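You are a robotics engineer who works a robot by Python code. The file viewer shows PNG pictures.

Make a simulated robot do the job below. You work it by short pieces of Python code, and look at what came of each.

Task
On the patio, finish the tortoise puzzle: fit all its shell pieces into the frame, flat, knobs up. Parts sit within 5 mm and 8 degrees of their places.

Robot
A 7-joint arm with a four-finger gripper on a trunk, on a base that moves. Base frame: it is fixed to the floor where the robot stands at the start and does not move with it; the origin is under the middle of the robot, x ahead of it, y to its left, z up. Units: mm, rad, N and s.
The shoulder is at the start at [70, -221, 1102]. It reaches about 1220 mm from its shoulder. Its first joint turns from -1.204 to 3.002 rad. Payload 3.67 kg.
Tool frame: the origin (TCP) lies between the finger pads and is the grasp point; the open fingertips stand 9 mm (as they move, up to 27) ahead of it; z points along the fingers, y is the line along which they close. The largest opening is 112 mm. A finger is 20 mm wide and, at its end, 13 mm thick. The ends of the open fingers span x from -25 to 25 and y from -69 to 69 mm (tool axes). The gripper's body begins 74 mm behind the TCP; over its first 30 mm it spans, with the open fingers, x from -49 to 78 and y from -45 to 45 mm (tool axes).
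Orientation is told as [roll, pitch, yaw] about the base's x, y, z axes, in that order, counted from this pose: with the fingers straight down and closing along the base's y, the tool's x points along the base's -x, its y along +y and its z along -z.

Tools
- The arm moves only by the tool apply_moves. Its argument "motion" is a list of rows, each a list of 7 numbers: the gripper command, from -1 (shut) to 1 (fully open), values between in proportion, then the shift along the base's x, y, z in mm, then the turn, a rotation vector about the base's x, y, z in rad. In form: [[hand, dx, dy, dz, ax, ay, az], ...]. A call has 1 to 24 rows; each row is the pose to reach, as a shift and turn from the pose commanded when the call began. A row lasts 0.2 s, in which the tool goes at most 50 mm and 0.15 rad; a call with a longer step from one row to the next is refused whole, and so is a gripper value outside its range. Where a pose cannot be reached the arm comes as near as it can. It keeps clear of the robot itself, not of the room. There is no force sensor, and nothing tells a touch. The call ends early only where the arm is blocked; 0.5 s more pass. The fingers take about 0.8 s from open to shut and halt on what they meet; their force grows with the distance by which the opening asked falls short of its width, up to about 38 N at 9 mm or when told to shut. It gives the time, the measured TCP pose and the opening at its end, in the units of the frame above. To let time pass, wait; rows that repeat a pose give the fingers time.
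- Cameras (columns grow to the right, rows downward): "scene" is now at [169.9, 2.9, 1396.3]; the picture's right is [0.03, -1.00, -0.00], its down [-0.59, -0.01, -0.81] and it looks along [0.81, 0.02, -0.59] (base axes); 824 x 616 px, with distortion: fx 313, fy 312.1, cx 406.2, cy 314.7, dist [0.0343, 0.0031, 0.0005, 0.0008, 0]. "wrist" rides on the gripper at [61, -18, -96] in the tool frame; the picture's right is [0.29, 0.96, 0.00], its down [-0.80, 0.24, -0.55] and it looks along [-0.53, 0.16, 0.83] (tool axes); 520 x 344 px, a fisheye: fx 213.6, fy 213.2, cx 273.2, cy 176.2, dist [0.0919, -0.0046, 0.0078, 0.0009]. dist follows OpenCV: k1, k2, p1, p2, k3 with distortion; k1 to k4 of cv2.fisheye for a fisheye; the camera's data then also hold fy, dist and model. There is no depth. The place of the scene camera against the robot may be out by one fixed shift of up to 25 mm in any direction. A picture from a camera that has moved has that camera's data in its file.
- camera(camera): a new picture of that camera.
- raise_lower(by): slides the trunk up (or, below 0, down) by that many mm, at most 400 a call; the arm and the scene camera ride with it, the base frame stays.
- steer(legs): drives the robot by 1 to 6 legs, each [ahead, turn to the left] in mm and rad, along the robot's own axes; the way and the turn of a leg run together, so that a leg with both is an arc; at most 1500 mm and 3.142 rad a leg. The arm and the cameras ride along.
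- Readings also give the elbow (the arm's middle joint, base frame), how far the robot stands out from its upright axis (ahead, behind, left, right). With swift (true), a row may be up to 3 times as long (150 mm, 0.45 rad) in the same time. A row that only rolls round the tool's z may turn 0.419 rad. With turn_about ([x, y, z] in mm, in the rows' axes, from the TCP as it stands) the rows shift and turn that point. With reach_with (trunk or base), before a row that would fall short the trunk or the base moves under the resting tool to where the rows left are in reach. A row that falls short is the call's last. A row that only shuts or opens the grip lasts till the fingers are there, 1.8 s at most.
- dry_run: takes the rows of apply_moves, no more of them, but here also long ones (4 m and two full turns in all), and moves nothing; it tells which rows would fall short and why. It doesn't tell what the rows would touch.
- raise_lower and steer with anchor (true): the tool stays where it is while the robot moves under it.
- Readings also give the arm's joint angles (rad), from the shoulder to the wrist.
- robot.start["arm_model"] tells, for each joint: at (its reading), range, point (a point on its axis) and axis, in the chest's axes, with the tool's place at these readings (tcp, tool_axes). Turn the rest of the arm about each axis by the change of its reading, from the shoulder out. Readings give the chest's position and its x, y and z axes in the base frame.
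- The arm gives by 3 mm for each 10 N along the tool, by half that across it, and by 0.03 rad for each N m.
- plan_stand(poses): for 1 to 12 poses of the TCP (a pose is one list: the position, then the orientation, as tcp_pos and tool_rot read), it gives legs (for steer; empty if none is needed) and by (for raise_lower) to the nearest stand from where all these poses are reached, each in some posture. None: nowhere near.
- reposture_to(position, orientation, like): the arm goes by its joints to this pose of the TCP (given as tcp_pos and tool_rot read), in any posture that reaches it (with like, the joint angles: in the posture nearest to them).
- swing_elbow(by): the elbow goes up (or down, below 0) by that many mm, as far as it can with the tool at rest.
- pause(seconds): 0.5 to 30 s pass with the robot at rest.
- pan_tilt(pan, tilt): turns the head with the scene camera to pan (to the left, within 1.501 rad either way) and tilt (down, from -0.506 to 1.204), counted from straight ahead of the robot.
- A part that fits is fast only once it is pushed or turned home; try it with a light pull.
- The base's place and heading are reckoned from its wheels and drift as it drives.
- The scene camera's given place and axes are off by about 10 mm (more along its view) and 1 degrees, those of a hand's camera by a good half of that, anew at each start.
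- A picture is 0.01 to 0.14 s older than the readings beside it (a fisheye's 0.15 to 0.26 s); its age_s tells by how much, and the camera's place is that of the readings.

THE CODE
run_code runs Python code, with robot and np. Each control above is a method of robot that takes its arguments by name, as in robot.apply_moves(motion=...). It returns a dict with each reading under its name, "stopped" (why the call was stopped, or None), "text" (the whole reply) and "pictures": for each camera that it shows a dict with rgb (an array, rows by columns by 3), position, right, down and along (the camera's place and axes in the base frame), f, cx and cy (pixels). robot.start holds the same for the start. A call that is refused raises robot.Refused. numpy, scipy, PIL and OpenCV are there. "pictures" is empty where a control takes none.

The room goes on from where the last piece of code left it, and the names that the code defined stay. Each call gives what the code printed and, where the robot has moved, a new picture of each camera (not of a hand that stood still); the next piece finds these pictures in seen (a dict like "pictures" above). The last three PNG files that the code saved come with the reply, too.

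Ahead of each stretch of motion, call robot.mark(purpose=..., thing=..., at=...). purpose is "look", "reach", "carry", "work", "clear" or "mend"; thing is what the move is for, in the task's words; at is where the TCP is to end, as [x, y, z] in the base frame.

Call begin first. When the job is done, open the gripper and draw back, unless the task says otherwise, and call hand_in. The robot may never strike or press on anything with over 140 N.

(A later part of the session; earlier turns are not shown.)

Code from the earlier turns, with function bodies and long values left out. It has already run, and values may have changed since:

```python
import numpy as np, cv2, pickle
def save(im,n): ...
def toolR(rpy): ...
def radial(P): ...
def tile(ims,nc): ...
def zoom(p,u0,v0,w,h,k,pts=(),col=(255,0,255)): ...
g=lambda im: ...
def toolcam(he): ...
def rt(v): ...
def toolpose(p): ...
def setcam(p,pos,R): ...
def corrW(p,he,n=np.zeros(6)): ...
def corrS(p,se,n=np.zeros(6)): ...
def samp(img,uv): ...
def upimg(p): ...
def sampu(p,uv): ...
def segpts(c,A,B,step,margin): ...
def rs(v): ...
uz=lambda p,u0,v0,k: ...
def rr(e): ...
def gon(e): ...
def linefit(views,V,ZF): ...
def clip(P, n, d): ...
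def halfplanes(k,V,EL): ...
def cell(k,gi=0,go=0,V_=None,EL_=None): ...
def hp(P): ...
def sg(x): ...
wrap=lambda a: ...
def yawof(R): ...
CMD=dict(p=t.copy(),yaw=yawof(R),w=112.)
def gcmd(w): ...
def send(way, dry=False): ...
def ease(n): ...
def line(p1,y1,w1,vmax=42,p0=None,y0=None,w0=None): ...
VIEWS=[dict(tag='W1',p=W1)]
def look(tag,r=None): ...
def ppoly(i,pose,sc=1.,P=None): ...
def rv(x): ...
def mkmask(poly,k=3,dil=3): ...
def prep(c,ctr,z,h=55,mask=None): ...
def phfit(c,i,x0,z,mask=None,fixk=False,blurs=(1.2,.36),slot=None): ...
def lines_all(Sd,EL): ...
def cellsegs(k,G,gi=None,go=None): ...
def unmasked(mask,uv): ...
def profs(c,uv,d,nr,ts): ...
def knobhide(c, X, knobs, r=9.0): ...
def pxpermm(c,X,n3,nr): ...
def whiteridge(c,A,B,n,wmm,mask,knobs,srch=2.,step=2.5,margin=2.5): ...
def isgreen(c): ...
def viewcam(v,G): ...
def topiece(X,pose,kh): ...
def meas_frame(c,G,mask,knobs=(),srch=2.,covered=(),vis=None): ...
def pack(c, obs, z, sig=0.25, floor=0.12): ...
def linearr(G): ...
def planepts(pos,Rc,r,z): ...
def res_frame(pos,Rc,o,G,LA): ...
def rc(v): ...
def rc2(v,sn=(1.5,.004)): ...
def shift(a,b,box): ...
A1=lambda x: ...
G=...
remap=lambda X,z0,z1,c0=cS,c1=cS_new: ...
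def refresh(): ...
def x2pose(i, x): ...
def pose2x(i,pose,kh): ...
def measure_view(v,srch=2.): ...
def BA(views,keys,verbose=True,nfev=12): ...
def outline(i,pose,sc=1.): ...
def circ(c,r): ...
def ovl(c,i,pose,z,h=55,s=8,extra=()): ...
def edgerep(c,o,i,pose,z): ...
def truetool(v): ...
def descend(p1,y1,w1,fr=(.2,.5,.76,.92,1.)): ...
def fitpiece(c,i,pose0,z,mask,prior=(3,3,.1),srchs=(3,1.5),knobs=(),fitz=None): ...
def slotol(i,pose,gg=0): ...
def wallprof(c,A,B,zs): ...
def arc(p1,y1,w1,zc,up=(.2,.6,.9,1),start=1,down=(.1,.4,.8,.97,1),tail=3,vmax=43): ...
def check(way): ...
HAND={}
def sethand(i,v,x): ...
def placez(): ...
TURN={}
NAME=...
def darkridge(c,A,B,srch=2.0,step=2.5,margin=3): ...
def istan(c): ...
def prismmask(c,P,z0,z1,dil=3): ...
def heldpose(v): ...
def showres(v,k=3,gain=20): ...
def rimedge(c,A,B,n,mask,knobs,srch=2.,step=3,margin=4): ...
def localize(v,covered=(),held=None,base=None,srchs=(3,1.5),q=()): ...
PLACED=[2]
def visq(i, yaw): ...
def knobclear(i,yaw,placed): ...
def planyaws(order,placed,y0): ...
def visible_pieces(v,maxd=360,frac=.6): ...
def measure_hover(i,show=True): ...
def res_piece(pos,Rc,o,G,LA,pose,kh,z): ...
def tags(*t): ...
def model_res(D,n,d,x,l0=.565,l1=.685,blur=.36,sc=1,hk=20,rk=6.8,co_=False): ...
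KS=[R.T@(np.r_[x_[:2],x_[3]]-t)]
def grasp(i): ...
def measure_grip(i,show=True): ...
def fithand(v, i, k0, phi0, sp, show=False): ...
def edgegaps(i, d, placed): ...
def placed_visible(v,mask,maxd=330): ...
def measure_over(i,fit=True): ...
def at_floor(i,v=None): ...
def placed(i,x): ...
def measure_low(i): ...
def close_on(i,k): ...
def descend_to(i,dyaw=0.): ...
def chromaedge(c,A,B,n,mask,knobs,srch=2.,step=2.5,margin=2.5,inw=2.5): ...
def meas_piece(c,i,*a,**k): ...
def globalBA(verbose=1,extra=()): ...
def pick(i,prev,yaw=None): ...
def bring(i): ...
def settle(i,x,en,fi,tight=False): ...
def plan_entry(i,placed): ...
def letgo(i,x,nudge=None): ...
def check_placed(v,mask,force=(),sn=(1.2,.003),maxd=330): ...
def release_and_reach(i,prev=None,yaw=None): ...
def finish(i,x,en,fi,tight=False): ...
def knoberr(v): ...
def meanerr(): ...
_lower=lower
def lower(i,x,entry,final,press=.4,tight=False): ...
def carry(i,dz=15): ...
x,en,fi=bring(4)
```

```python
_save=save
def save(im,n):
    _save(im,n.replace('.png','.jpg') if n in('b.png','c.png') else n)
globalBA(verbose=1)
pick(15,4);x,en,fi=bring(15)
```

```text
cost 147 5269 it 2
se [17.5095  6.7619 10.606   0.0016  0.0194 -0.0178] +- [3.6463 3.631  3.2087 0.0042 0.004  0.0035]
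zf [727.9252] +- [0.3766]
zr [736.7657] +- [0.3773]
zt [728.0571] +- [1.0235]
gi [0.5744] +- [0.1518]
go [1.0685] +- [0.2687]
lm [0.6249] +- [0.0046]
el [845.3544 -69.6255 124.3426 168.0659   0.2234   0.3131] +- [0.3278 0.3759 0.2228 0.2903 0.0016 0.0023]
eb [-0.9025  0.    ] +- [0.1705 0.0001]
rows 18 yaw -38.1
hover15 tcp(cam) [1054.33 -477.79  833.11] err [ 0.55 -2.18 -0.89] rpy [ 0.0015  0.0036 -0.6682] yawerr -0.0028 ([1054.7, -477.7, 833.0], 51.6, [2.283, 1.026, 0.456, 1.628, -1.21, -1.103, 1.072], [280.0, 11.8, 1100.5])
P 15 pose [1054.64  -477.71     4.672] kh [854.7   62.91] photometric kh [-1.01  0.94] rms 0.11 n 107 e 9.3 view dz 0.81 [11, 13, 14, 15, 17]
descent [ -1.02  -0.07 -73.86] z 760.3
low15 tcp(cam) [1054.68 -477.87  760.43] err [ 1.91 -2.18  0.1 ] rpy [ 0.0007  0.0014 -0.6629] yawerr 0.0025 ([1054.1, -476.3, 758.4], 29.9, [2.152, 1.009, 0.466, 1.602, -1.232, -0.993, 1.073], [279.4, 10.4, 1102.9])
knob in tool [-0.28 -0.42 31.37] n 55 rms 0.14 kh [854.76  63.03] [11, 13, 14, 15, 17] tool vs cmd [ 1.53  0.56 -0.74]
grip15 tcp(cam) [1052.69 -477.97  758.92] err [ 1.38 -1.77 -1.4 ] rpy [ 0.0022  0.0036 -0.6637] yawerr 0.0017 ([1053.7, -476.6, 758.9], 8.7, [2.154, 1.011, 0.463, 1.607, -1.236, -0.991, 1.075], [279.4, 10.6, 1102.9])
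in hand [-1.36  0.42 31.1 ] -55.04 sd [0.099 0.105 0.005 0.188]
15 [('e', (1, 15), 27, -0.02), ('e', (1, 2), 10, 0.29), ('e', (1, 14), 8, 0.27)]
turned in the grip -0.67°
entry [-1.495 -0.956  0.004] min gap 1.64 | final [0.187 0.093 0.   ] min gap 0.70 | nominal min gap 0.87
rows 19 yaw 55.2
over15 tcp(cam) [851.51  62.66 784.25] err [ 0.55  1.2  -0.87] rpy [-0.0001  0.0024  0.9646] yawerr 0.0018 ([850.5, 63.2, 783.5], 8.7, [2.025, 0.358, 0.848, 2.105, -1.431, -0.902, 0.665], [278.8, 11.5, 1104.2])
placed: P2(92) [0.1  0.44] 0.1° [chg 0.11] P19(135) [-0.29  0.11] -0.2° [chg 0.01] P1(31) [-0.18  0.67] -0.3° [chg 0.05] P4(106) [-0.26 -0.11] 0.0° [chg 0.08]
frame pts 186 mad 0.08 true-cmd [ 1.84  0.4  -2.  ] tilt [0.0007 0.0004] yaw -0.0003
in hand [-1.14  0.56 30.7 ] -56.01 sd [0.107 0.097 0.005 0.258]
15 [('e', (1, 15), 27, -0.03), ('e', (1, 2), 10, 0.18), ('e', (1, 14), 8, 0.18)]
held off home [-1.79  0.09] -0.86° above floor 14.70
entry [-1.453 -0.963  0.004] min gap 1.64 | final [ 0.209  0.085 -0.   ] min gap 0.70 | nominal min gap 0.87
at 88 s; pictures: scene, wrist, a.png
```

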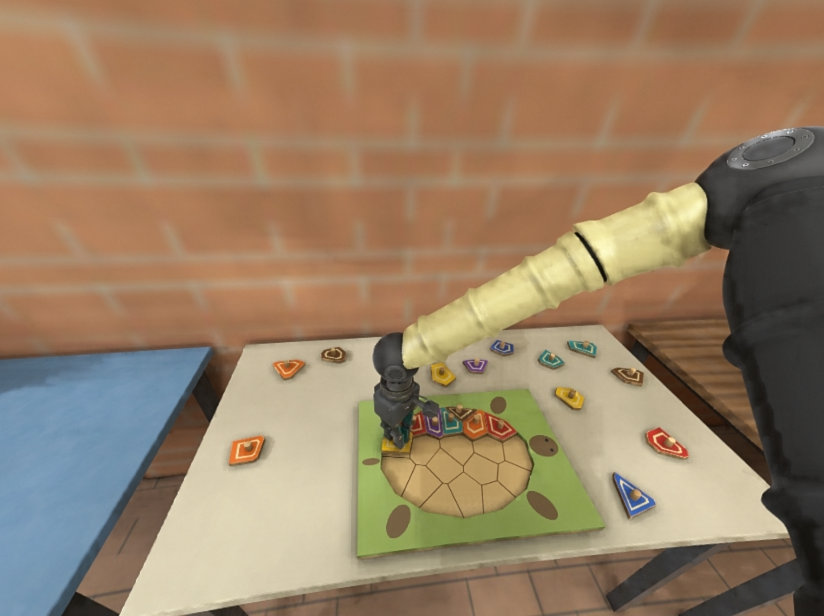

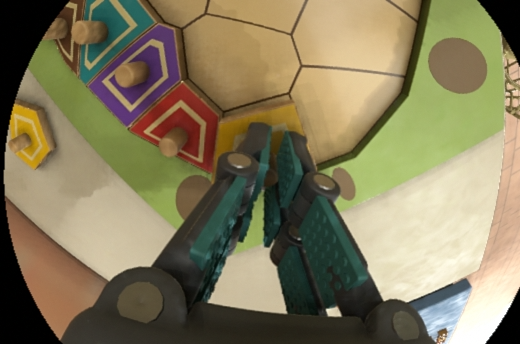

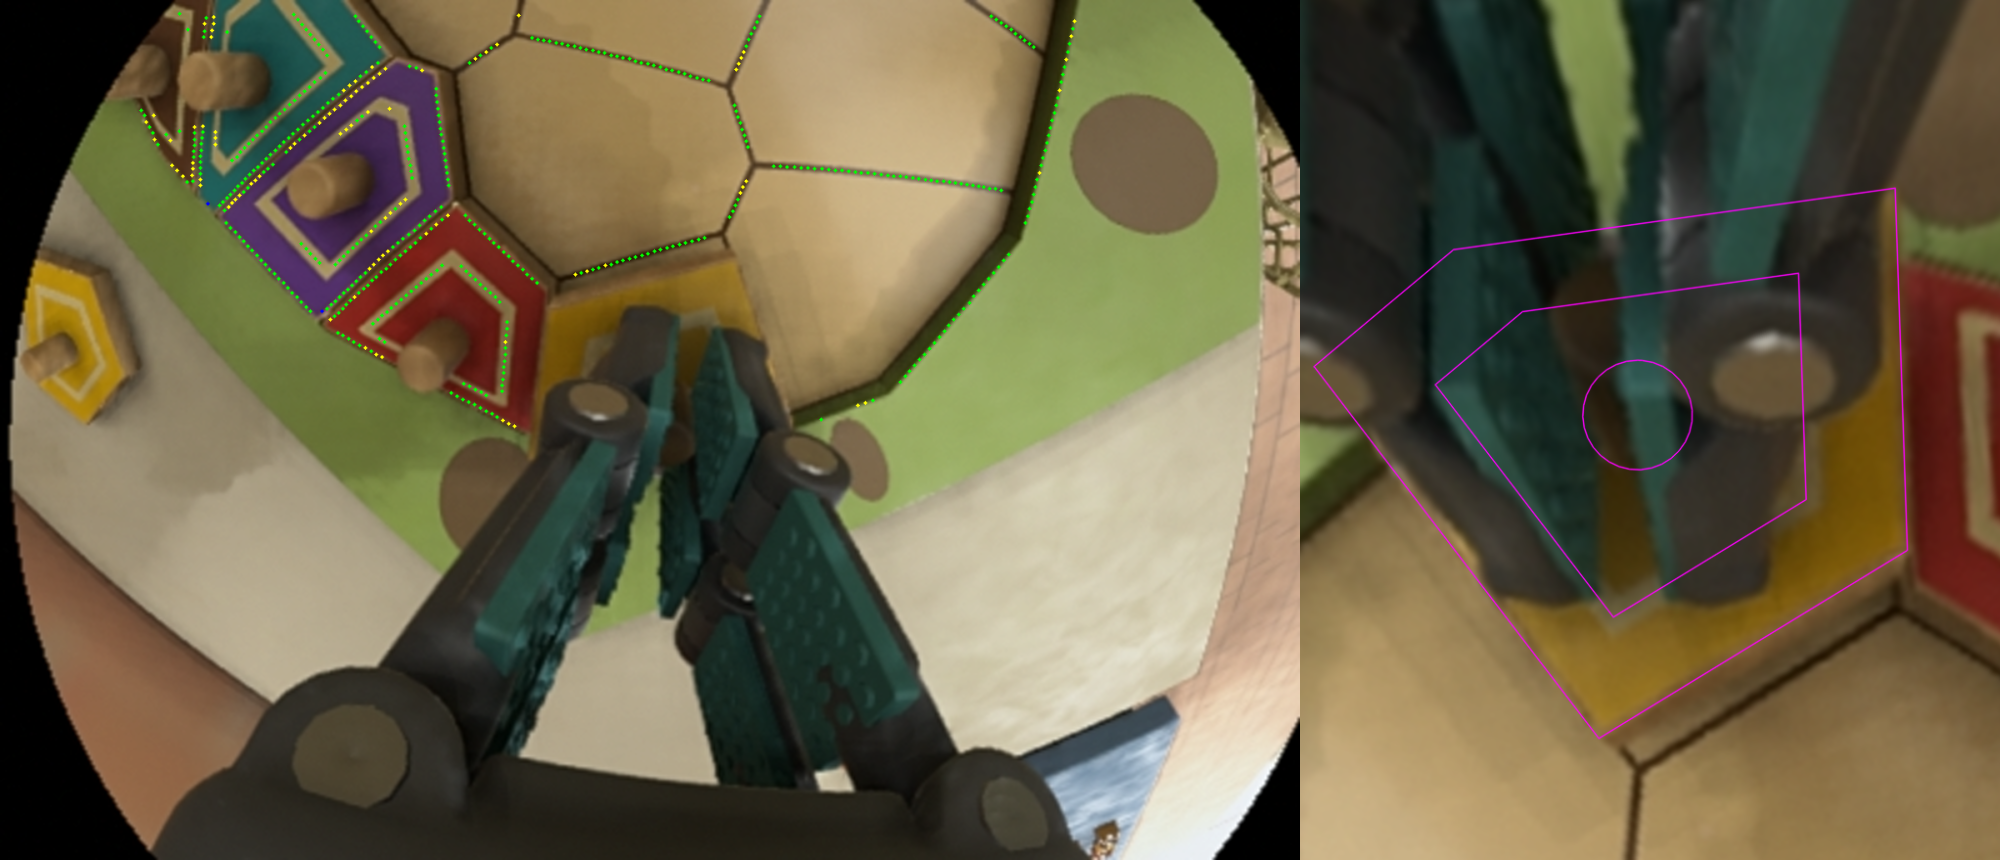

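```python
def finish(i,x,en,fi,tight=False):
    x=settle(i,x,en,fi,tight)
    if x[3]-G['zq'][0]>1.6: raise RuntimeError('not down')
    en,fi=plan_entry(i,PLACED);d=np.r_[x[:2]-G['kh%d'%i],x[2]];E=edgegaps(i,None,PLACED)
    worse=max([e[3]@d for e in E if e[0]=='free']+[-9])-max([e[3]@fi for e in E if e[0]=='free']+[-9]+[0]);mv=np.abs([e[3]@(d-fi) for e in E]).max()
    letgo(i,x,fi if worse>.35 and mv>.5 and any(e[0]=='free' for e in E) else None);save(cv2.resize(showres(VIEWS[-1]),(1040,688),interpolation=cv2.INTER_AREA),'a.png')
finish(15,x,en,fi)
```

```text
hover deviation [0.31 0.95] mean [1.48 0.86]
correction [ 0.51 -0.53] 1.08 down 15.1
set15 tcp(cam) [855.34  60.19 769.56] err [ 2.4  -1.66 -0.46] rpy [-0.0003  0.0022  0.9812] yawerr 0.0029 ([854.9, 63.5, 769.4], 8.7, [2.007, 0.349, 0.833, 2.094, -1.45, -0.887, 0.653], [278.8, 11.5, 1104.2])
placed: P2(91) [0.05 0.53] 0.1° [chg 0.10] P19(143) [-0.39  0.17] -0.2° [chg 0.11] P1(32) [-0.19  0.69] -0.3° [chg 0.02] P4(113) [ 0.23 -0.24] 0.3° [chg 0.51]
frame pts 174 mad 0.10 true-cmd [ 1.96 -0.86 -1.17] tilt [-0.0012  0.0024] yaw 0.0020
in hand [-1.2   0.52 30.61] -55.73 sd [0.105 0.094 0.005 0.255]
15 [('e', (1, 15), 27, 0.01), ('e', (1, 2), 10, 0.04), ('e', (1, 14), 8, 0.02)]
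held off home [ 0.36 -0.83] 0.44° above floor 0.52
move error [ 0.12 -1.26  0.83]
in hand [-1.35  0.51 31.12] -55.83 sd [0.078 0.096 0.005 0.02 ]
15 [('e', (1, 15), 27, -0.02), ('e', (1, 2), 10, 0.13), ('e', (1, 14), 8, 0.1)]
at floor: off home [ 0.45 -0.72] 0.33°
gaps [('nb', 4, 0.7), ('nb', 4, 0.75), ('rim', 0, 1.3), ('rim', 0, 1.64), ('rim', 0, 1.86), ('rim', 0, 2.0)] intrusion 0.85
entry [-1.061 -1.009  0.004] min gap 1.78 | final [ 0.289  0.053 -0.   ] min gap 0.69 | nominal min gap 0.87
nudge [-0.166  0.774 -0.006]
open15 tcp(cam) [853.47  61.89 768.81] err [ 0.69 -0.74 -1.21] rpy [0.0023 0.0005 0.9722] yawerr -0.0000 ([853.1, 61.9, 768.9], 23.6, [2.007, 0.347, 0.833, 2.096, -1.45, -0.883, 0.663], [278.8, 11.5, 1104.3])
placed: P1(33) [-0.21  0.71] -0.2° [0.03] P2(93) [0.04 0.53] 0.1° [0.01] P4(104) [ 0.47 -0.31] 0.4° [0.25] P15(40) [-0.14 -0.47] -0.2° [0.68] P19(143) [-0.36  0.13] -0.3° [0.04]
true-cmd [ 1.57 -1.53 -1.73]
at 92 s; pictures: scene, wrist, a.png
```

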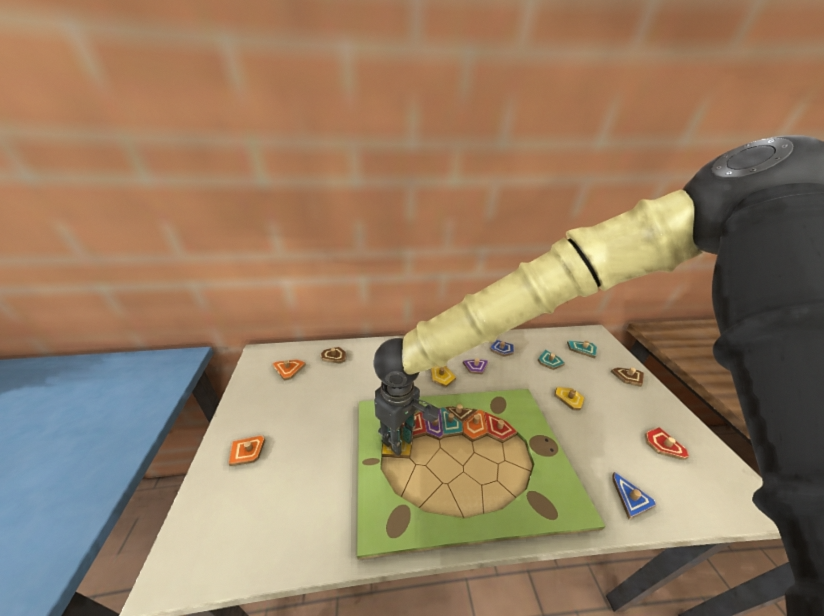

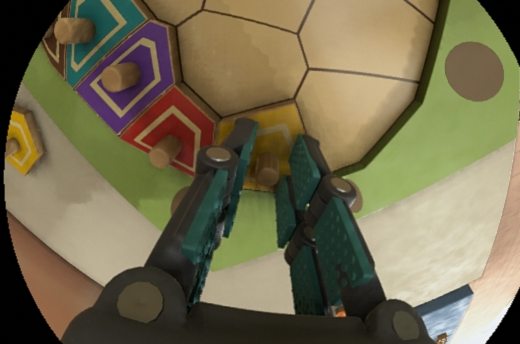

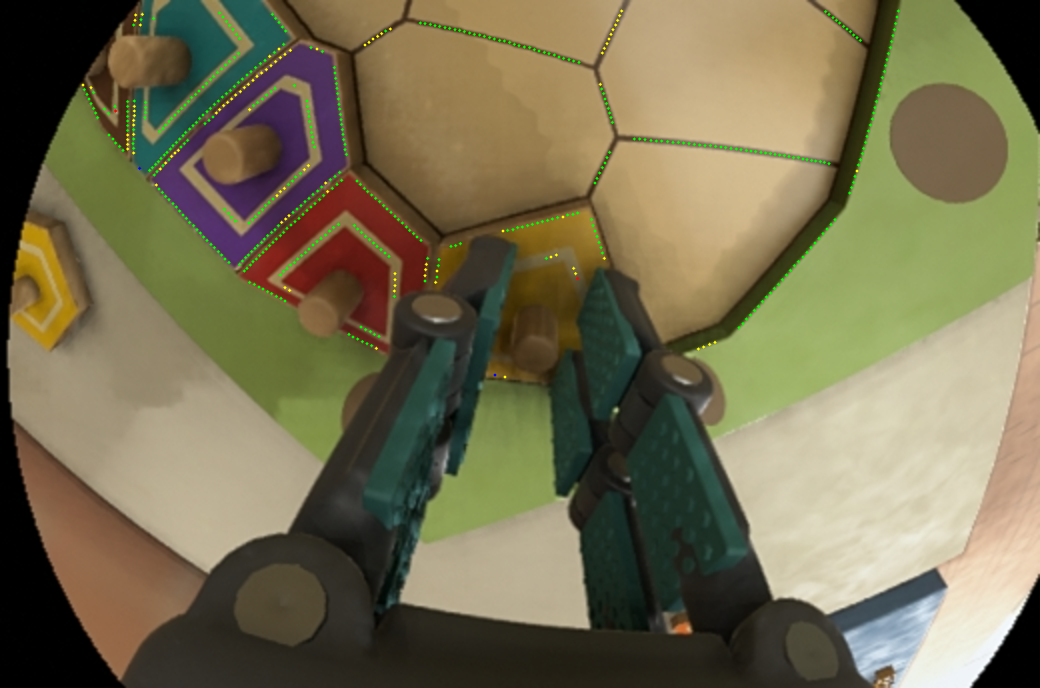

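```python
pick(13,15);x,en,fi=bring(13)
```

```text
rows 22 yaw 47.0
hover13 tcp(cam) [1161.64 -567.02  832.1 ] err [ 1.98  1.08 -1.9 ] rpy [ 0.0047 -0.0018  0.8223] yawerr 0.0022 ([1161.4, -568.8, 832.0], 51.9, [1.995, 0.962, 0.705, 1.173, -1.126, -1.216, -0.71], [280.1, 11.4, 1102.3])
P 13 pose [1160.172 -565.141    1.397] kh [ 871.35 -209.04] photometric kh [0.79 1.19] rms 0.15 n 114 e 9.7 view dz -0.21 [12, 13, 14, 17]
descent [ -1.54   0.28 -71.83] z 761.3
low13 tcp(cam) [1159.62 -567.58  760.46] err [ 1.49  0.23 -0.88] rpy [ 0.0036 -0.0048  0.8221] yawerr 0.0020 ([1160.0, -566.4, 759.9], 29.9, [1.888, 0.946, 0.703, 1.15, -1.114, -1.121, -0.721], [280.0, 11.3, 1102.7])
knob in tool [-0.11  0.43 30.44] n 75 rms 0.20 kh [ 871.51 -209.05] [12, 13, 14] tool vs cmd [ 0.3   1.02 -0.6 ]
grip13 tcp(cam) [1160.49 -568.72  759.6 ] err [ 2.76  0.12 -1.79] rpy [0.0002 0.0001 0.823 ] yawerr 0.0029 ([1158.9, -568.8, 760.7], 8.6, [1.892, 0.946, 0.7, 1.154, -1.115, -1.121, -0.717], [280.0, 11.2, 1102.7])
in hand [-0.54  0.61 30.53] 33.83 sd [0.073 0.092 0.004 0.172]
13 [('e', (8, 17), 12, -0.02), ('e', (8, 9), 32, 0.0), ('e', (0, 6), 5, 0.1), ('e', (0, 7), 4, -0.03), ('w', (8, 9), 4, 0.04), ('w', (0, 7), 1, -0.21)]
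turned in the grip 1.06°
entry [-1.152  1.239 -0.008] min gap 1.57 | final [ 0.208 -0.061  0.001] min gap 0.70 | nominal min gap 0.87
rows 17 yaw -34.4
over13 tcp(cam) [ 869.18 -207.02  782.43] err [ 0.04  1.59 -2.13] rpy [-0.002   0.004  -0.5987] yawerr 0.0019 ([869.5, -207.3, 784.0], 8.6, [2.225, 0.848, 0.522, 2.22, -1.51, -0.92, 1.81], [278.6, 11.5, 1103.0])
placed: P2(76) [0.07 0.56] 0.1° [chg 0.04] P19(69) [-0.34  0.2 ] -0.2° [chg 0.07] P1(46) [-0.2   0.67] -0.2° [chg 0.04] P7(99) [ 0.43 -0.11] 0.5° [chg 0.16] P16(51) [ 0.55 -0.36] -0.3° [chg 0.03] P4(21) [ 0.49 -0.31] 0.5° [chg 0.02]
frame pts 201 mad 0.07 true-cmd [ 0.2   1.58 -1.82] tilt [-0.0049  0.0044] yaw -0.0000
in hand [-0.42  0.59 30.67] 34.0 sd [0.085 0.093 0.004 0.224]
13 [('e', (8, 17), 12, -0.09), ('e', (8, 9), 32, 0.08), ('e', (0, 6), 5, 0.06), ('e', (0, 7), 4, -0.11), ('w', (8, 9), 4, -0.24), ('w', (0, 7), 1, -0.17)]
held off home [-1.69  2.23] -0.41° above floor 14.33
entry [-1.138  1.239 -0.008] min gap 1.58 | final [ 0.21  -0.06   0.001] min gap 0.70 | nominal min gap 0.87
at 103 s; pictures: scene, wrist, a.png
```

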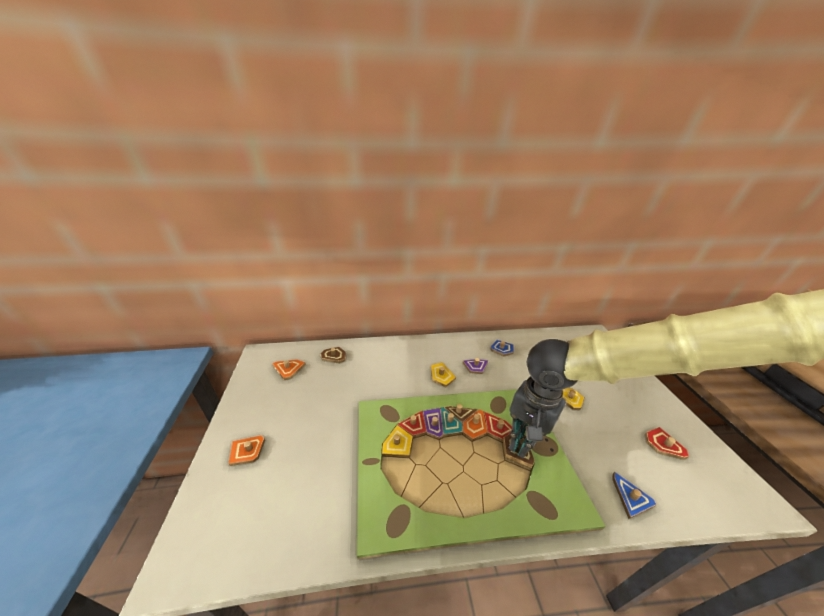

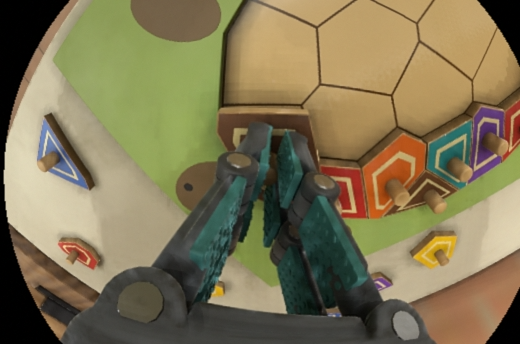

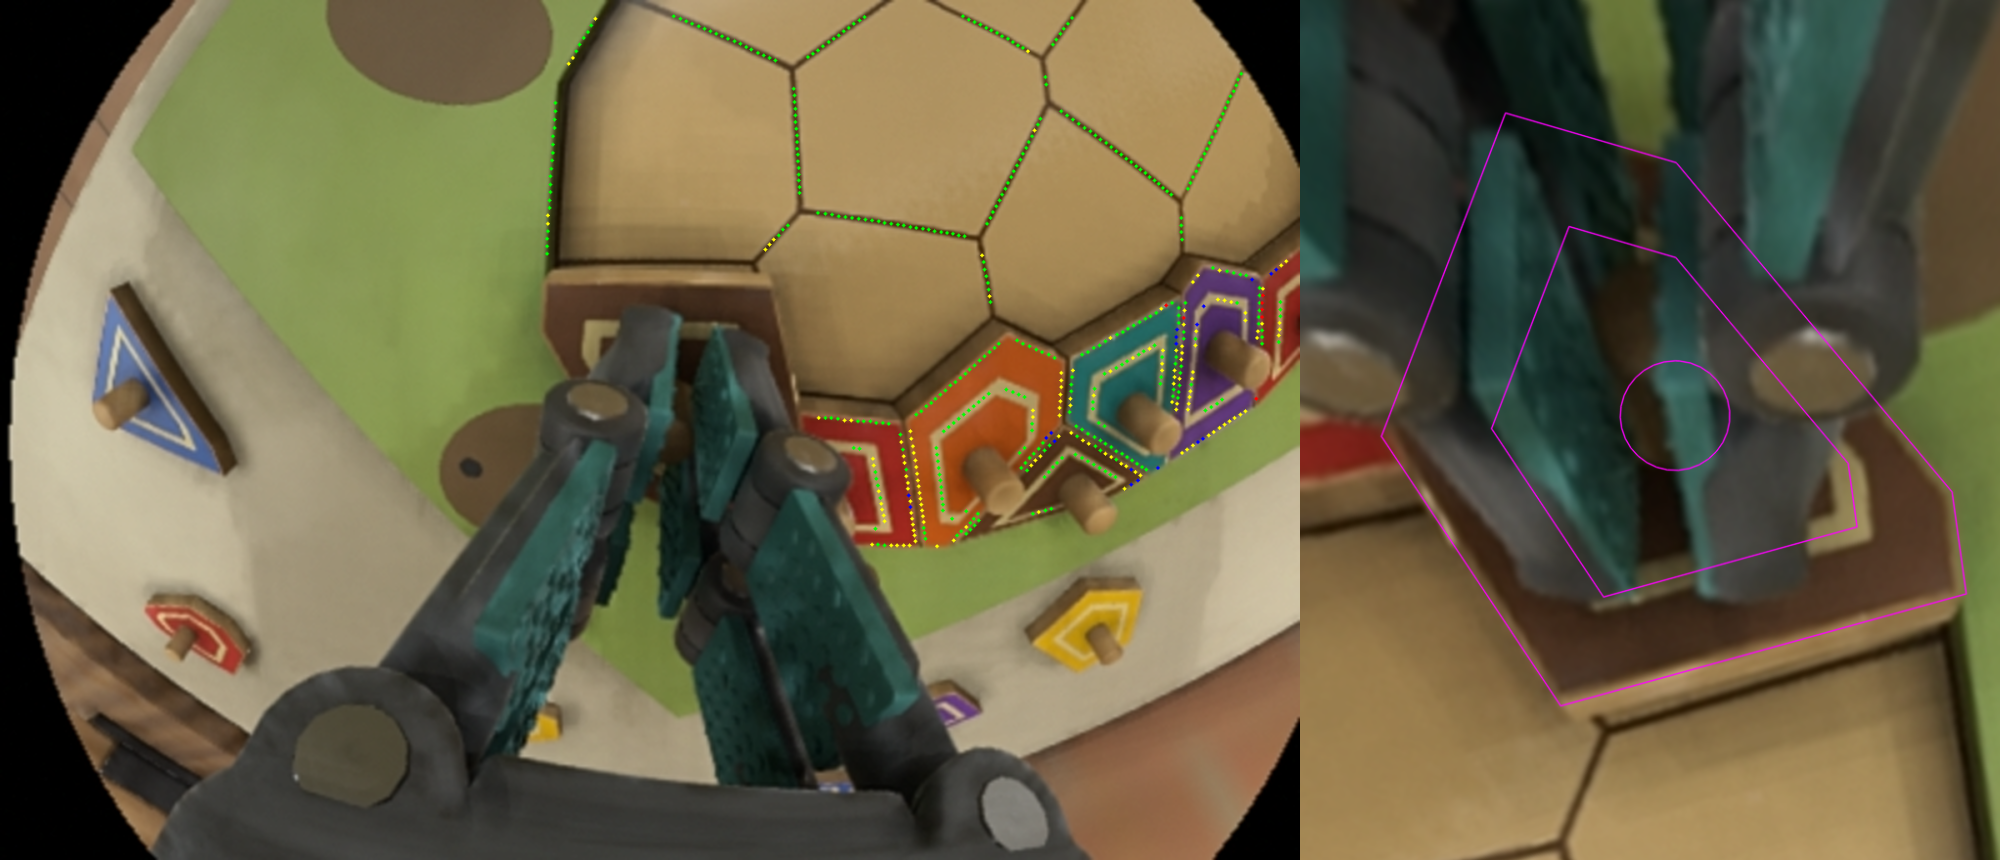

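```python
finish(13,x,en,fi)
```

```text
hover deviation [-0.19  0.92] mean [1.76 0.69]
correction [ 0.44 -0.48] -0.05 down 14.7
set13 tcp(cam) [ 870.8  -208.86  770.77] err [0.03 1.38 0.95] rpy [ 0.0039  0.     -0.5886] yawerr 0.0050 ([873.1, -207.9, 770.4], 8.6, [2.204, 0.841, 0.513, 2.211, -1.539, -0.894, 1.815], [278.5, 11.6, 1103.0])
placed: P2(79) [0.09 0.58] 0.1° [chg 0.02] P19(59) [-0.32  0.26] -0.2° [chg 0.06] P1(45) [-0.19  0.65] -0.2° [chg 0.03] P7(102) [ 0.44 -0.1 ] 0.5° [chg 0.01] P16(49) [ 0.59 -0.2 ] -0.3° [chg 0.17]
frame pts 186 mad 0.07 true-cmd [ 0.74  2.07 -0.88] tilt [0.0016 0.001 ] yaw 0.0012
in hand [-0.71  0.68 30.94] 33.55 sd [0.084 0.09  0.004 0.222]
13 [('e', (8, 17), 12, -0.1), ('e', (8, 9), 32, -0.02), ('e', (0, 6), 5, -0.06), ('e', (0, 7), 4, -0.17), ('w', (8, 9), 4, -0.0), ('w', (0, 7), 1, -0.0)]
held off home [0.98 1.11] -0.39° above floor 0.27
move error [0.54 0.48 0.94]
in hand [-0.79  0.7  31.21] 33.58 sd [0.054 0.091 0.004 0.02 ]
13 [('e', (8, 17), 11, -0.04), ('e', (8, 9), 32, -0.01), ('e', (0, 6), 5, 0.0), ('e', (0, 7), 4, -0.12), ('w', (8, 9), 4, -0.02), ('w', (0, 7), 1, 0.05)]
at floor: off home [1.05 1.08] -0.35°
gaps [('nb', 16, 0.08), ('nb', 16, 0.01), ('rim', 0, 2.68), ('rim', 0, 2.59), ('rim', 0, 2.22), ('rim', 0, 1.88), ('rim', 0, 1.17), ('rim', 0, 1.03)] intrusion 1.23
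entry [-1.034  1.242 -0.007] min gap 1.61 | final [ 0.217 -0.057  0.001] min gap 0.69 | nominal min gap 0.87
nudge [-0.837 -1.136  0.007]
open13 tcp(cam) [ 870.09 -210.33  768.93] err [ 0.15  1.05 -0.89] rpy [ 0.0044 -0.0008 -0.583 ] yawerr 0.0034 ([872.2, -208.5, 769.8], 23.6, [2.206, 0.845, 0.51, 2.213, -1.541, -0.892, 1.806], [278.6, 11.5, 1103.0])
placed: P1(44) [-0.18  0.64] -0.2° [0.02] P2(76) [0.11 0.6 ] 0.1° [0.03] P7(102) [ 0.47 -0.08] 0.5° [0.04] P13(65) [0.28 0.39] -0.4° [0.45] P16(28) [ 0.59 -0.14] -0.2° [0.06] P19(59) [-0.32  0.28] -0.2° [0.02]
true-cmd [ 0.84  2.1  -1.15]
at 106 s; pictures: scene, wrist, a.png
```

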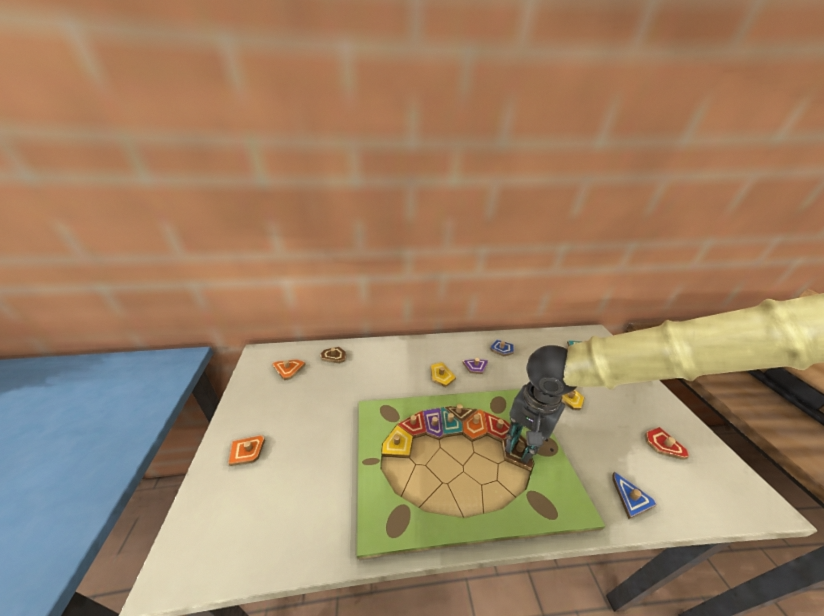

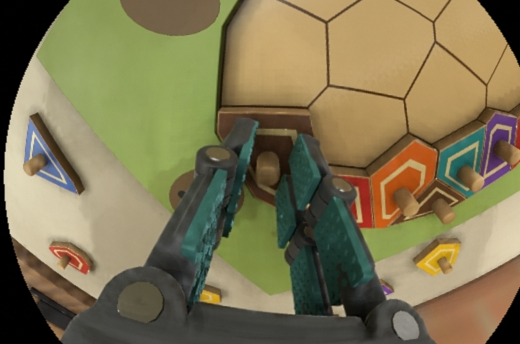

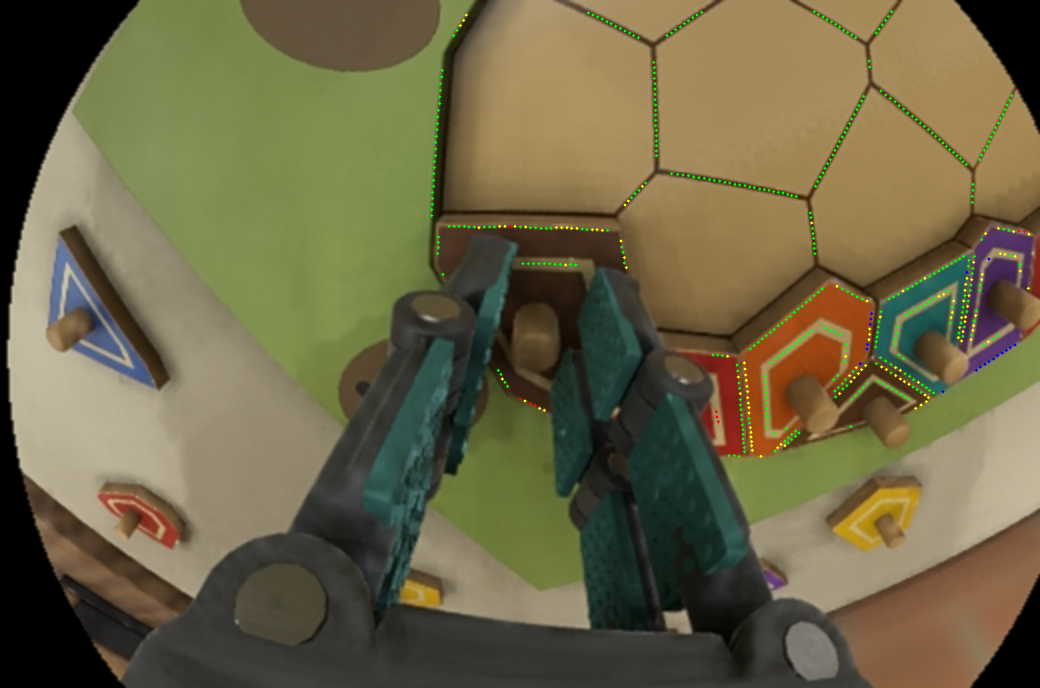

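```python
def lower(i,x,entry,final,press=.4,tight=False):
    dev=knoberr(VIEWS[-1])-meanerr();print('hover deviation',dev.round(2),'mean',meanerr().round(2));x=x.copy();x[:2]-=(.45 if not tight else .25)*dev
    return _lower(i,x,entry,np.array(final)+.12*(np.array(entry)-final),press,tight)
pick(5,13);x,en,fi=bring(5)
```

```text
rows 21 yaw -37.4
hover5 tcp(cam) [1058.44  405.78  833.06] err [ 1.47 -1.42 -0.94] rpy [ 0.0023  0.0013 -0.6555] yawerr -0.0019 ([1057.5, 407.1, 833.4], 51.7, [1.81, -0.257, 1.005, 0.963, -0.99, -1.223, 1.791], [279.1, 11.5, 1099.7])
P 5 pose [1055.793  404.149    4.318] kh [791.36  53.35] photometric kh [-0.04 -0.82] rms 0.09 n 116 e 10.8 view dz 0.44 [5]
descent [ -4.03  -1.67 -73.45] z 760.5
low5 tcp(cam) [1052.57  404.8   758.99] err [-0.37 -0.74 -1.54] rpy [ 0.0026  0.0026 -0.6552] yawerr -0.0016 ([1054.2, 404.6, 760.1], 30.0, [1.726, -0.269, 0.967, 0.955, -1.037, -1.157, 1.805], [279.2, 11.6, 1100.0])
knob in tool [-1.62  2.48 31.75] n 73 rms 0.08 kh [791.47  53.4 ] [5] tool vs cmd [-1.41 -1.09 -0.23]
grip5 tcp(cam) [1054.13  406.77  759.88] err [-0.25  0.21 -0.65] rpy [ 0.0032  0.0046 -0.6567] yawerr -0.0031 ([1055.3, 405.9, 758.7], 8.6, [1.721, -0.274, 0.967, 0.942, -1.035, -1.162, 1.799], [279.2, 11.6, 1100.0])
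in hand [-1.06  0.64 31.42] -75.33 sd [0.076 0.069 0.003 0.164]
5 [('e', (14, 15), 8, 0.05), ('e', (14, 13), 33, 0.02), ('e', (14, 1), 8, 0.11), ('e', (0, 11), 3, 0.29), ('e', (0, 12), 4, 0.29), ('w', (14, 15), 4, 0.01), ('w', (14, 13), 3, -0.09), ('w', (14, 1), 1, 0.06)]
turned in the grip -0.32°
entry [-0.385 -2.111  0.005] min gap 1.24 | final [ 0.038  0.168 -0.001] min gap 0.71 | nominal min gap 0.86
rows 20 yaw 75.5
over5 tcp(cam) [790.48  50.23 784.32] err [ 1.   -0.37 -1.13] rpy [ 0.0059 -0.0001  1.3166] yawerr -0.0014 ([790.7, 49.5, 783.9], 8.6, [1.958, 0.431, 0.939, 2.241, -1.557, -0.997, 0.464], [279.9, 12.7, 1102.4])
placed: P2(55) [0.12 0.57] 0.1° [chg 0.03] P19(117) [-0.28  0.19] -0.2° [chg 0.10] P4(108) [ 0.73 -0.31] 0.5° [chg 0.23] P15(81) [-0.2 -0.4] -0.3° [chg 0.09]
frame pts 152 mad 0.08 true-cmd [ 2.63 -1.34 -1.6 ] tilt [ 0.005  -0.0002] yaw -0.0021
in hand [-1.1   0.68 31.36] -75.67 sd [0.086 0.073 0.003 0.21 ]
5 [('e', (14, 15), 8, 0.12), ('e', (14, 13), 34, -0.01), ('e', (14, 1), 2, -0.13), ('e', (0, 11), 3, 0.08), ('e', (0, 12), 4, -0.1), ('w', (14, 15), 4, -0.06), ('w', (14, 13), 3, -0.03), ('w', (14, 1), 1, -0.04)]
held off home [ 0.1  -2.85] -0.27° above floor 14.77
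entry [-0.435 -2.201  0.005] min gap 1.21 | final [ 0.018  0.161 -0.001] min gap 0.71 | nominal min gap 0.75
at 118 s; pictures: scene, wrist, a.png
```

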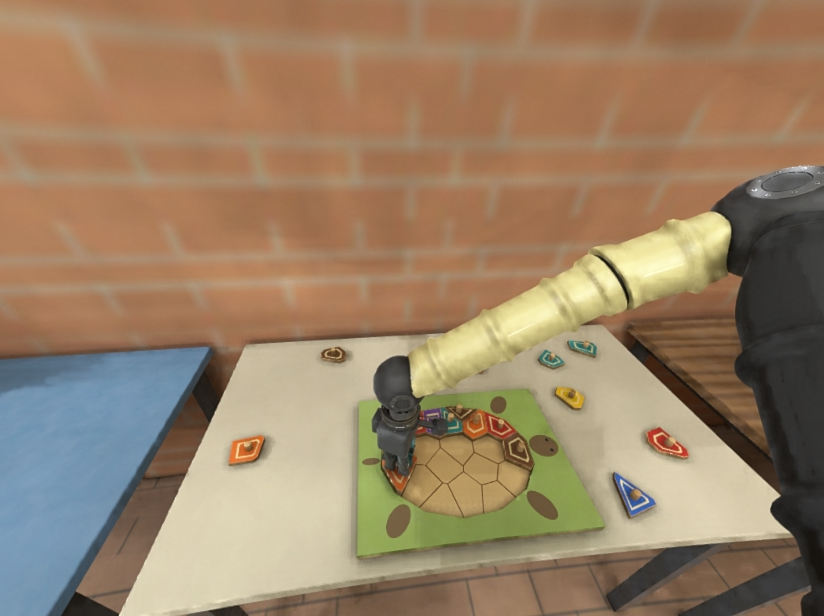

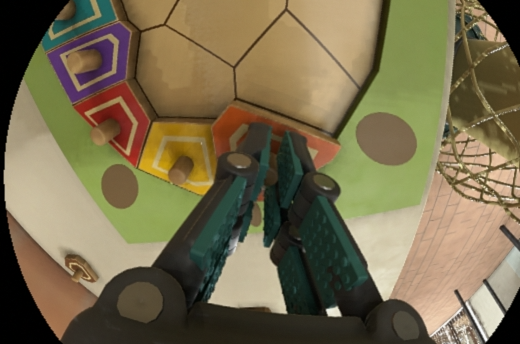

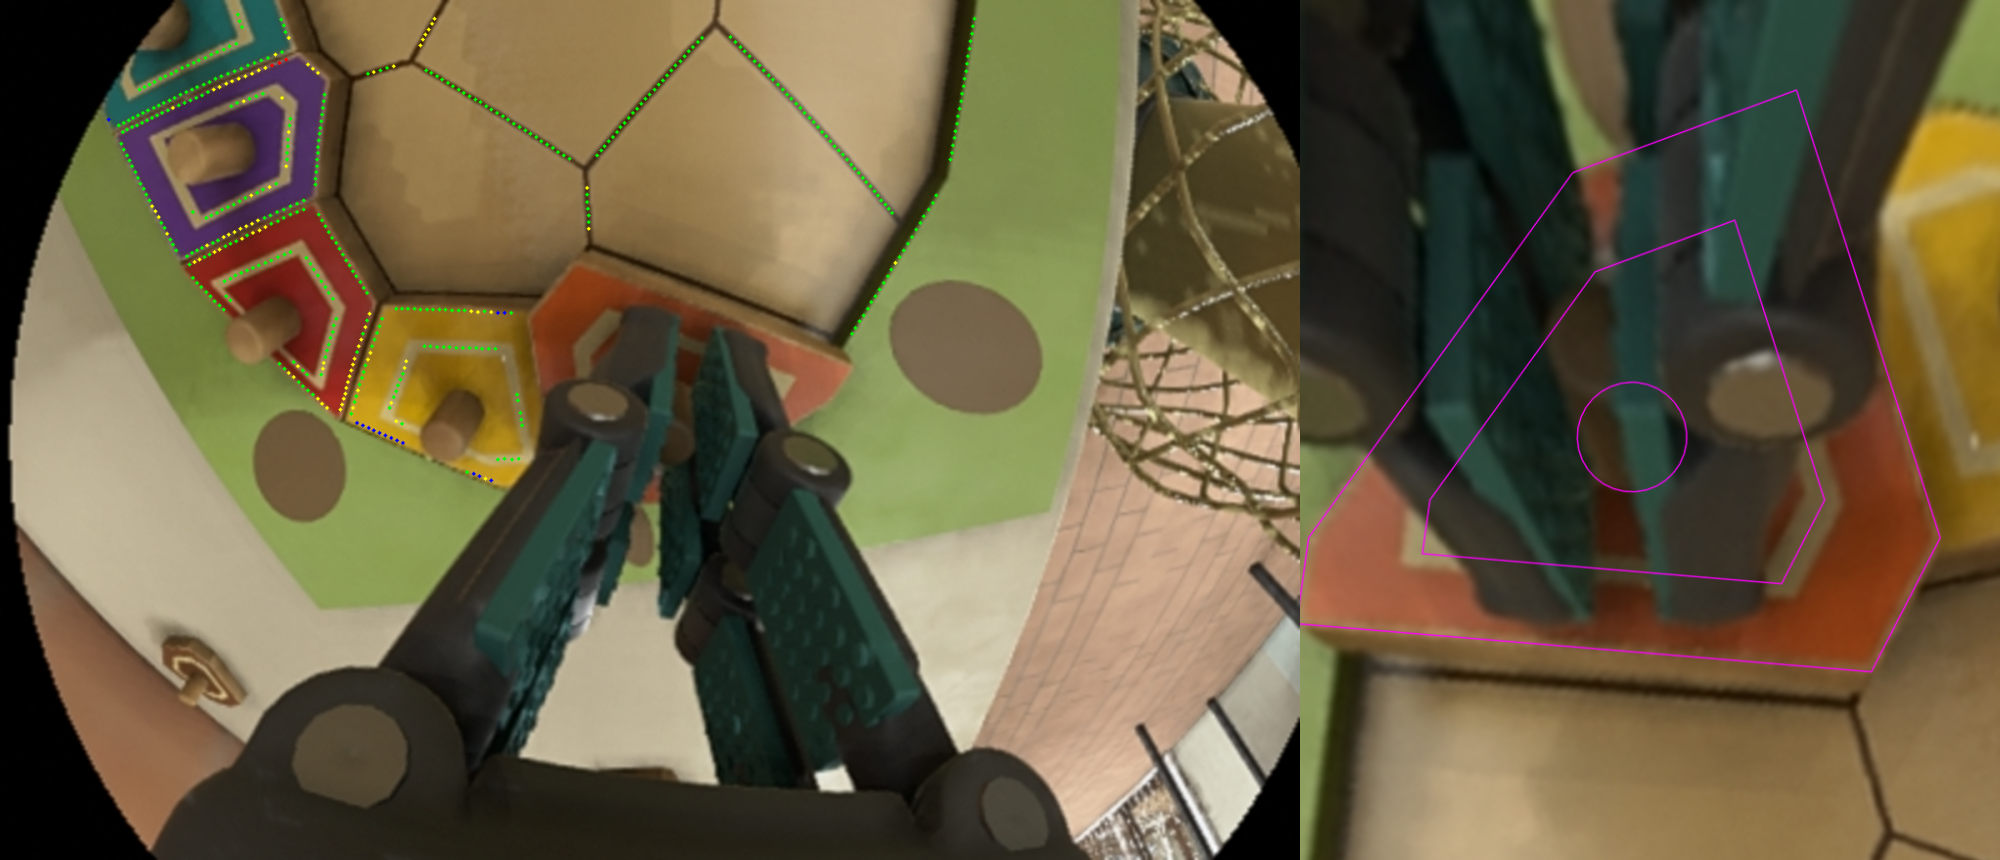

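```python
finish(5,x,en,fi)
```

```text
hover deviation [ 0.57 -0.78] mean [1.63 0.68]
correction [-0.28  0.3 ] 0.54 down 15.2
set5 tcp(cam) [790.91  52.45 770.18] err [ 1.31 -0.53 -0.11] rpy [0.0066 0.0007 1.3227] yawerr 0.0002 ([792.3, 52.7, 769.0], 8.6, [1.932, 0.419, 0.927, 2.231, -1.588, -0.988, 0.469], [279.1, 12.6, 1104.5])
placed: P19(120) [-0.23  0.14] -0.2° [chg 0.06] P4(118) [ 0.77 -0.32] 0.5° [chg 0.05] P15(98) [-0.1  -0.37] -0.3° [chg 0.10]
frame pts 164 mad 0.07 true-cmd [ 3.18 -1.34 -1.37] tilt [0.0042 0.0004] yaw 0.0017
in hand [-1.16  0.69 31.51] -75.68 sd [0.086 0.068 0.003 0.204]
5 [('e', (14, 15), 8, 0.06), ('e', (14, 13), 34, -0.01), ('e', (14, 1), 8, -0.08), ('e', (0, 11), 3, -0.02), ('e', (0, 12), 3, -0.18), ('w', (14, 15), 4, -0.01), ('w', (14, 13), 3, -0.02), ('w', (14, 1), 1, -0.02)]
held off home [ 0.79 -0.45] 0.19° above floor -0.32
move error [0.55 0.   0.23]
in hand [-1.05  0.69 31.19] -75.64 sd [0.05  0.068 0.003 0.02 ]
5 [('e', (14, 15), 8, 0.03), ('e', (14, 13), 34, -0.01), ('e', (14, 1), 8, -0.15), ('e', (0, 11), 3, -0.15), ('e', (0, 12), 4, -0.31), ('w', (14, 15), 4, -0.0), ('w', (14, 13), 3, -0.01), ('w', (14, 1), 1, -0.05)]
at floor: off home [ 0.76 -0.56] 0.23°
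gaps [('nb', 15, 0.06), ('nb', 15, 0.6), ('rim', 0, 1.55), ('rim', 0, 1.68), ('rim', 0, 1.89), ('rim', 0, 2.12), ('rim', 0, 2.06), ('rim', 0, 2.11)] intrusion 0.99
entry [-0.354 -2.078  0.005] min gap 1.25 | final [ 0.047  0.171 -0.001] min gap 0.71 | nominal min gap 0.87
nudge [-0.712  0.728 -0.005]
open5 tcp(cam) [789.87  52.24 769.85] err [ 0.99 -1.47 -0.43] rpy [0.0038 0.0003 1.3164] yawerr -0.0012 ([790.5, 54.7, 768.7], 23.5, [1.932, 0.417, 0.927, 2.231, -1.59, -0.986, 0.482], [279.2, 12.6, 1104.5])
placed: P4(116) [ 0.83 -0.33] 0.5° [0.06] P5(67) [0.02 0.03] -0.3° [0.14] P15(77) [-0.03 -0.36] -0.2° [0.06] P19(119) [-0.19  0.12] -0.2° [0.05]
true-cmd [ 3.11 -1.55 -1.49]
at 121 s; pictures: scene, wrist, a.png
```

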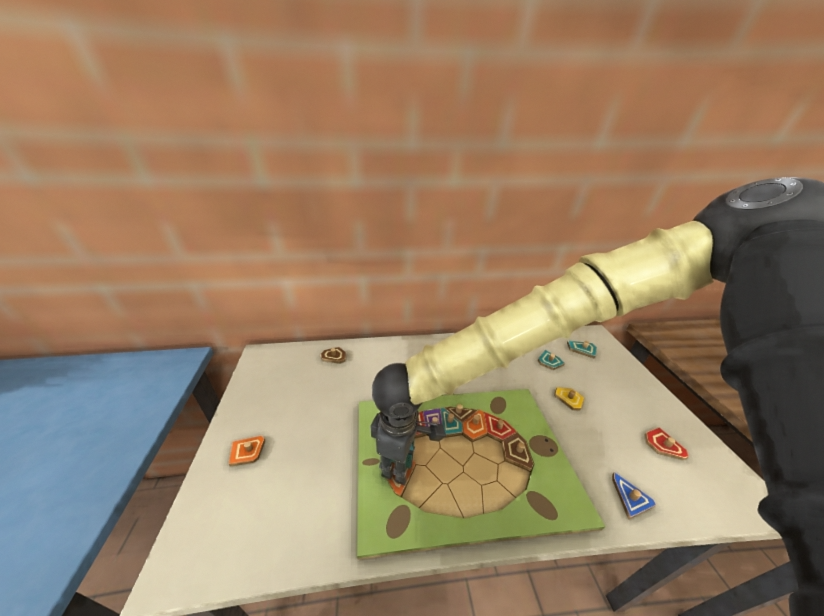

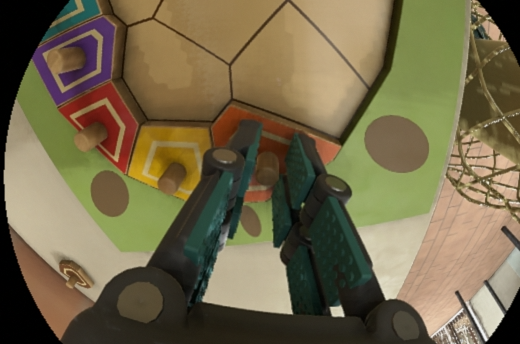

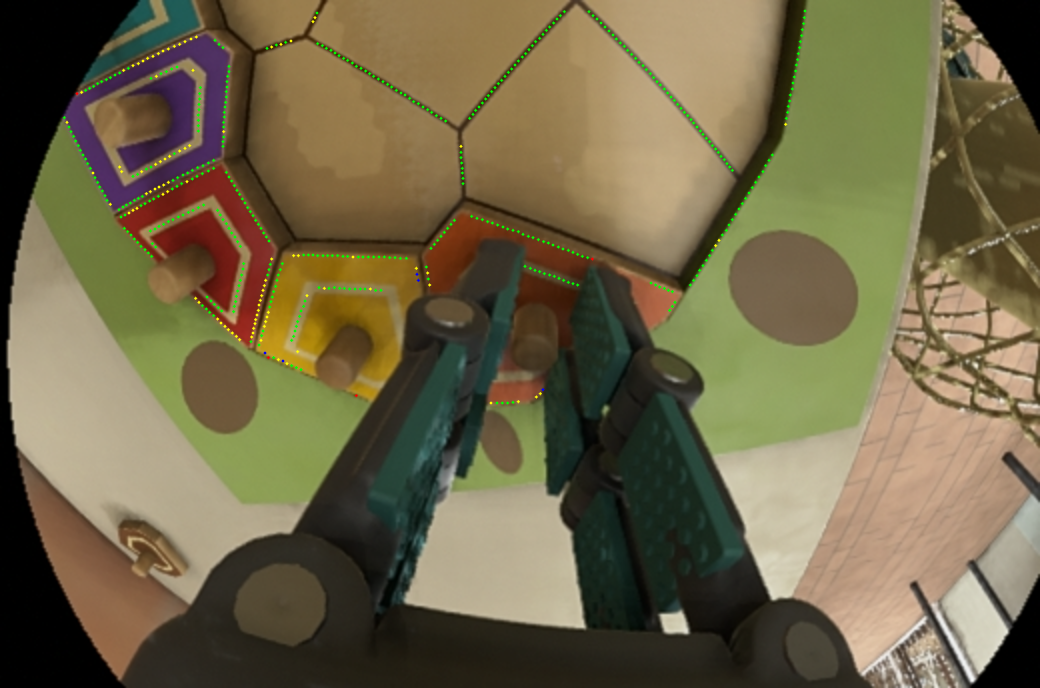

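```python
pick(11,5);x,en,fi=bring(11)
```

```text
rows 19 yaw 77.4
hover11 tcp(cam) [1191.62 -360.31  831.84] err [ 2.2  -1.   -2.16] rpy [ 0.0024 -0.0016  1.3452] yawerr -0.0062 ([1191.6, -360.1, 832.0], 52.0, [1.904, 0.812, 0.892, 1.309, -1.222, -1.229, -0.899], [279.4, 11.8, 1102.3])
P 11 pose [1187.961 -358.188    1.275] kh [ 814.01 -184.57] photometric kh [-0.32  1.  ] rms 0.12 n 97 e 13.0 view dz 0.40 [9, 10, 11, 14]
descent [ -3.06   0.87 -72.18] z 761.2
low11 tcp(cam) [1187.91 -359.16  761.03] err [ 1.54 -0.73 -0.13] rpy [ 0.0041 -0.0009  1.3521] yawerr 0.0007 ([1188.3, -357.9, 760.4], 30.3, [1.817, 0.799, 0.887, 1.295, -1.243, -1.145, -0.902], [280.4, 11.2, 1100.8])
knob in tool [-0.9   1.12 32.94] n 57 rms 0.18 kh [ 814.05 -184.77] [10, 11, 14] tool vs cmd [0.5  0.11 1.4 ]
grip11 tcp(cam) [1187.31 -359.03  759.46] err [ 1.38 -0.5  -1.26] rpy [ 0.0046 -0.0013  1.3547] yawerr 0.0033 ([1188.0, -357.9, 760.0], 8.6, [1.815, 0.799, 0.885, 1.295, -1.241, -1.143, -0.902], [280.4, 11.1, 1100.8])
in hand [-1.6   1.09 32.48] -5.37 sd [0.101 0.079 0.003 0.179]
11 [('e', (9, 8), 4, 0.01), ('e', (9, 10), 8, -0.0), ('e', (0, 7), 23, -0.0), ('e', (0, 8), 12, -0.01), ('w', (0, 8), 1, 0.04)]
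turned in the grip -1.05°
entry [-0.047  1.541 -0.004] min gap 1.77 | final [ 0.132 -0.31   0.   ] min gap 0.65 | nominal min gap 0.87
rows 16 yaw 5.0
over11 tcp(cam) [ 812.66 -184.43  787.53] err [ 0.99 -0.01  1.03] rpy [0.0015 0.0049 0.0899] yawerr 0.0024 ([812.9, -184.6, 787.6], 8.6, [2.112, 0.958, 0.702, 2.347, -1.63, -1.072, 1.269], [279.9, 11.5, 1101.4])
placed: P19(19) [-0.2   0.16] -0.2° [chg 0.03] P4(32) [ 0.85 -0.32] 0.5° [chg 0.02] P15(36) [-0.04 -0.27] -0.2° [chg 0.09] P13(22) [0.3  0.24] -0.3° [chg 0.15] P5(73) [0.04 0.13] -0.3° [chg 0.10]
frame pts 245 mad 0.14 true-cmd [ 1.42 -0.2   0.31] tilt [-0.0008  0.0046] yaw -0.0004
in hand [-1.65  1.07 32.32] -4.89 sd [0.113 0.082 0.003 0.25 ]
11 [('e', (9, 8), 3, 0.22), ('e', (9, 10), 8, 0.09), ('e', (0, 7), 22, 0.02), ('e', (0, 8), 12, -0.01)]
held off home [0.44 1.32] 0.10° above floor 16.76
entry [-0.003  1.506 -0.004] min gap 1.80 | final [ 0.146 -0.318  0.   ] min gap 0.64 | nominal min gap 0.87
at 132 s; pictures: scene, wrist, a.png
```

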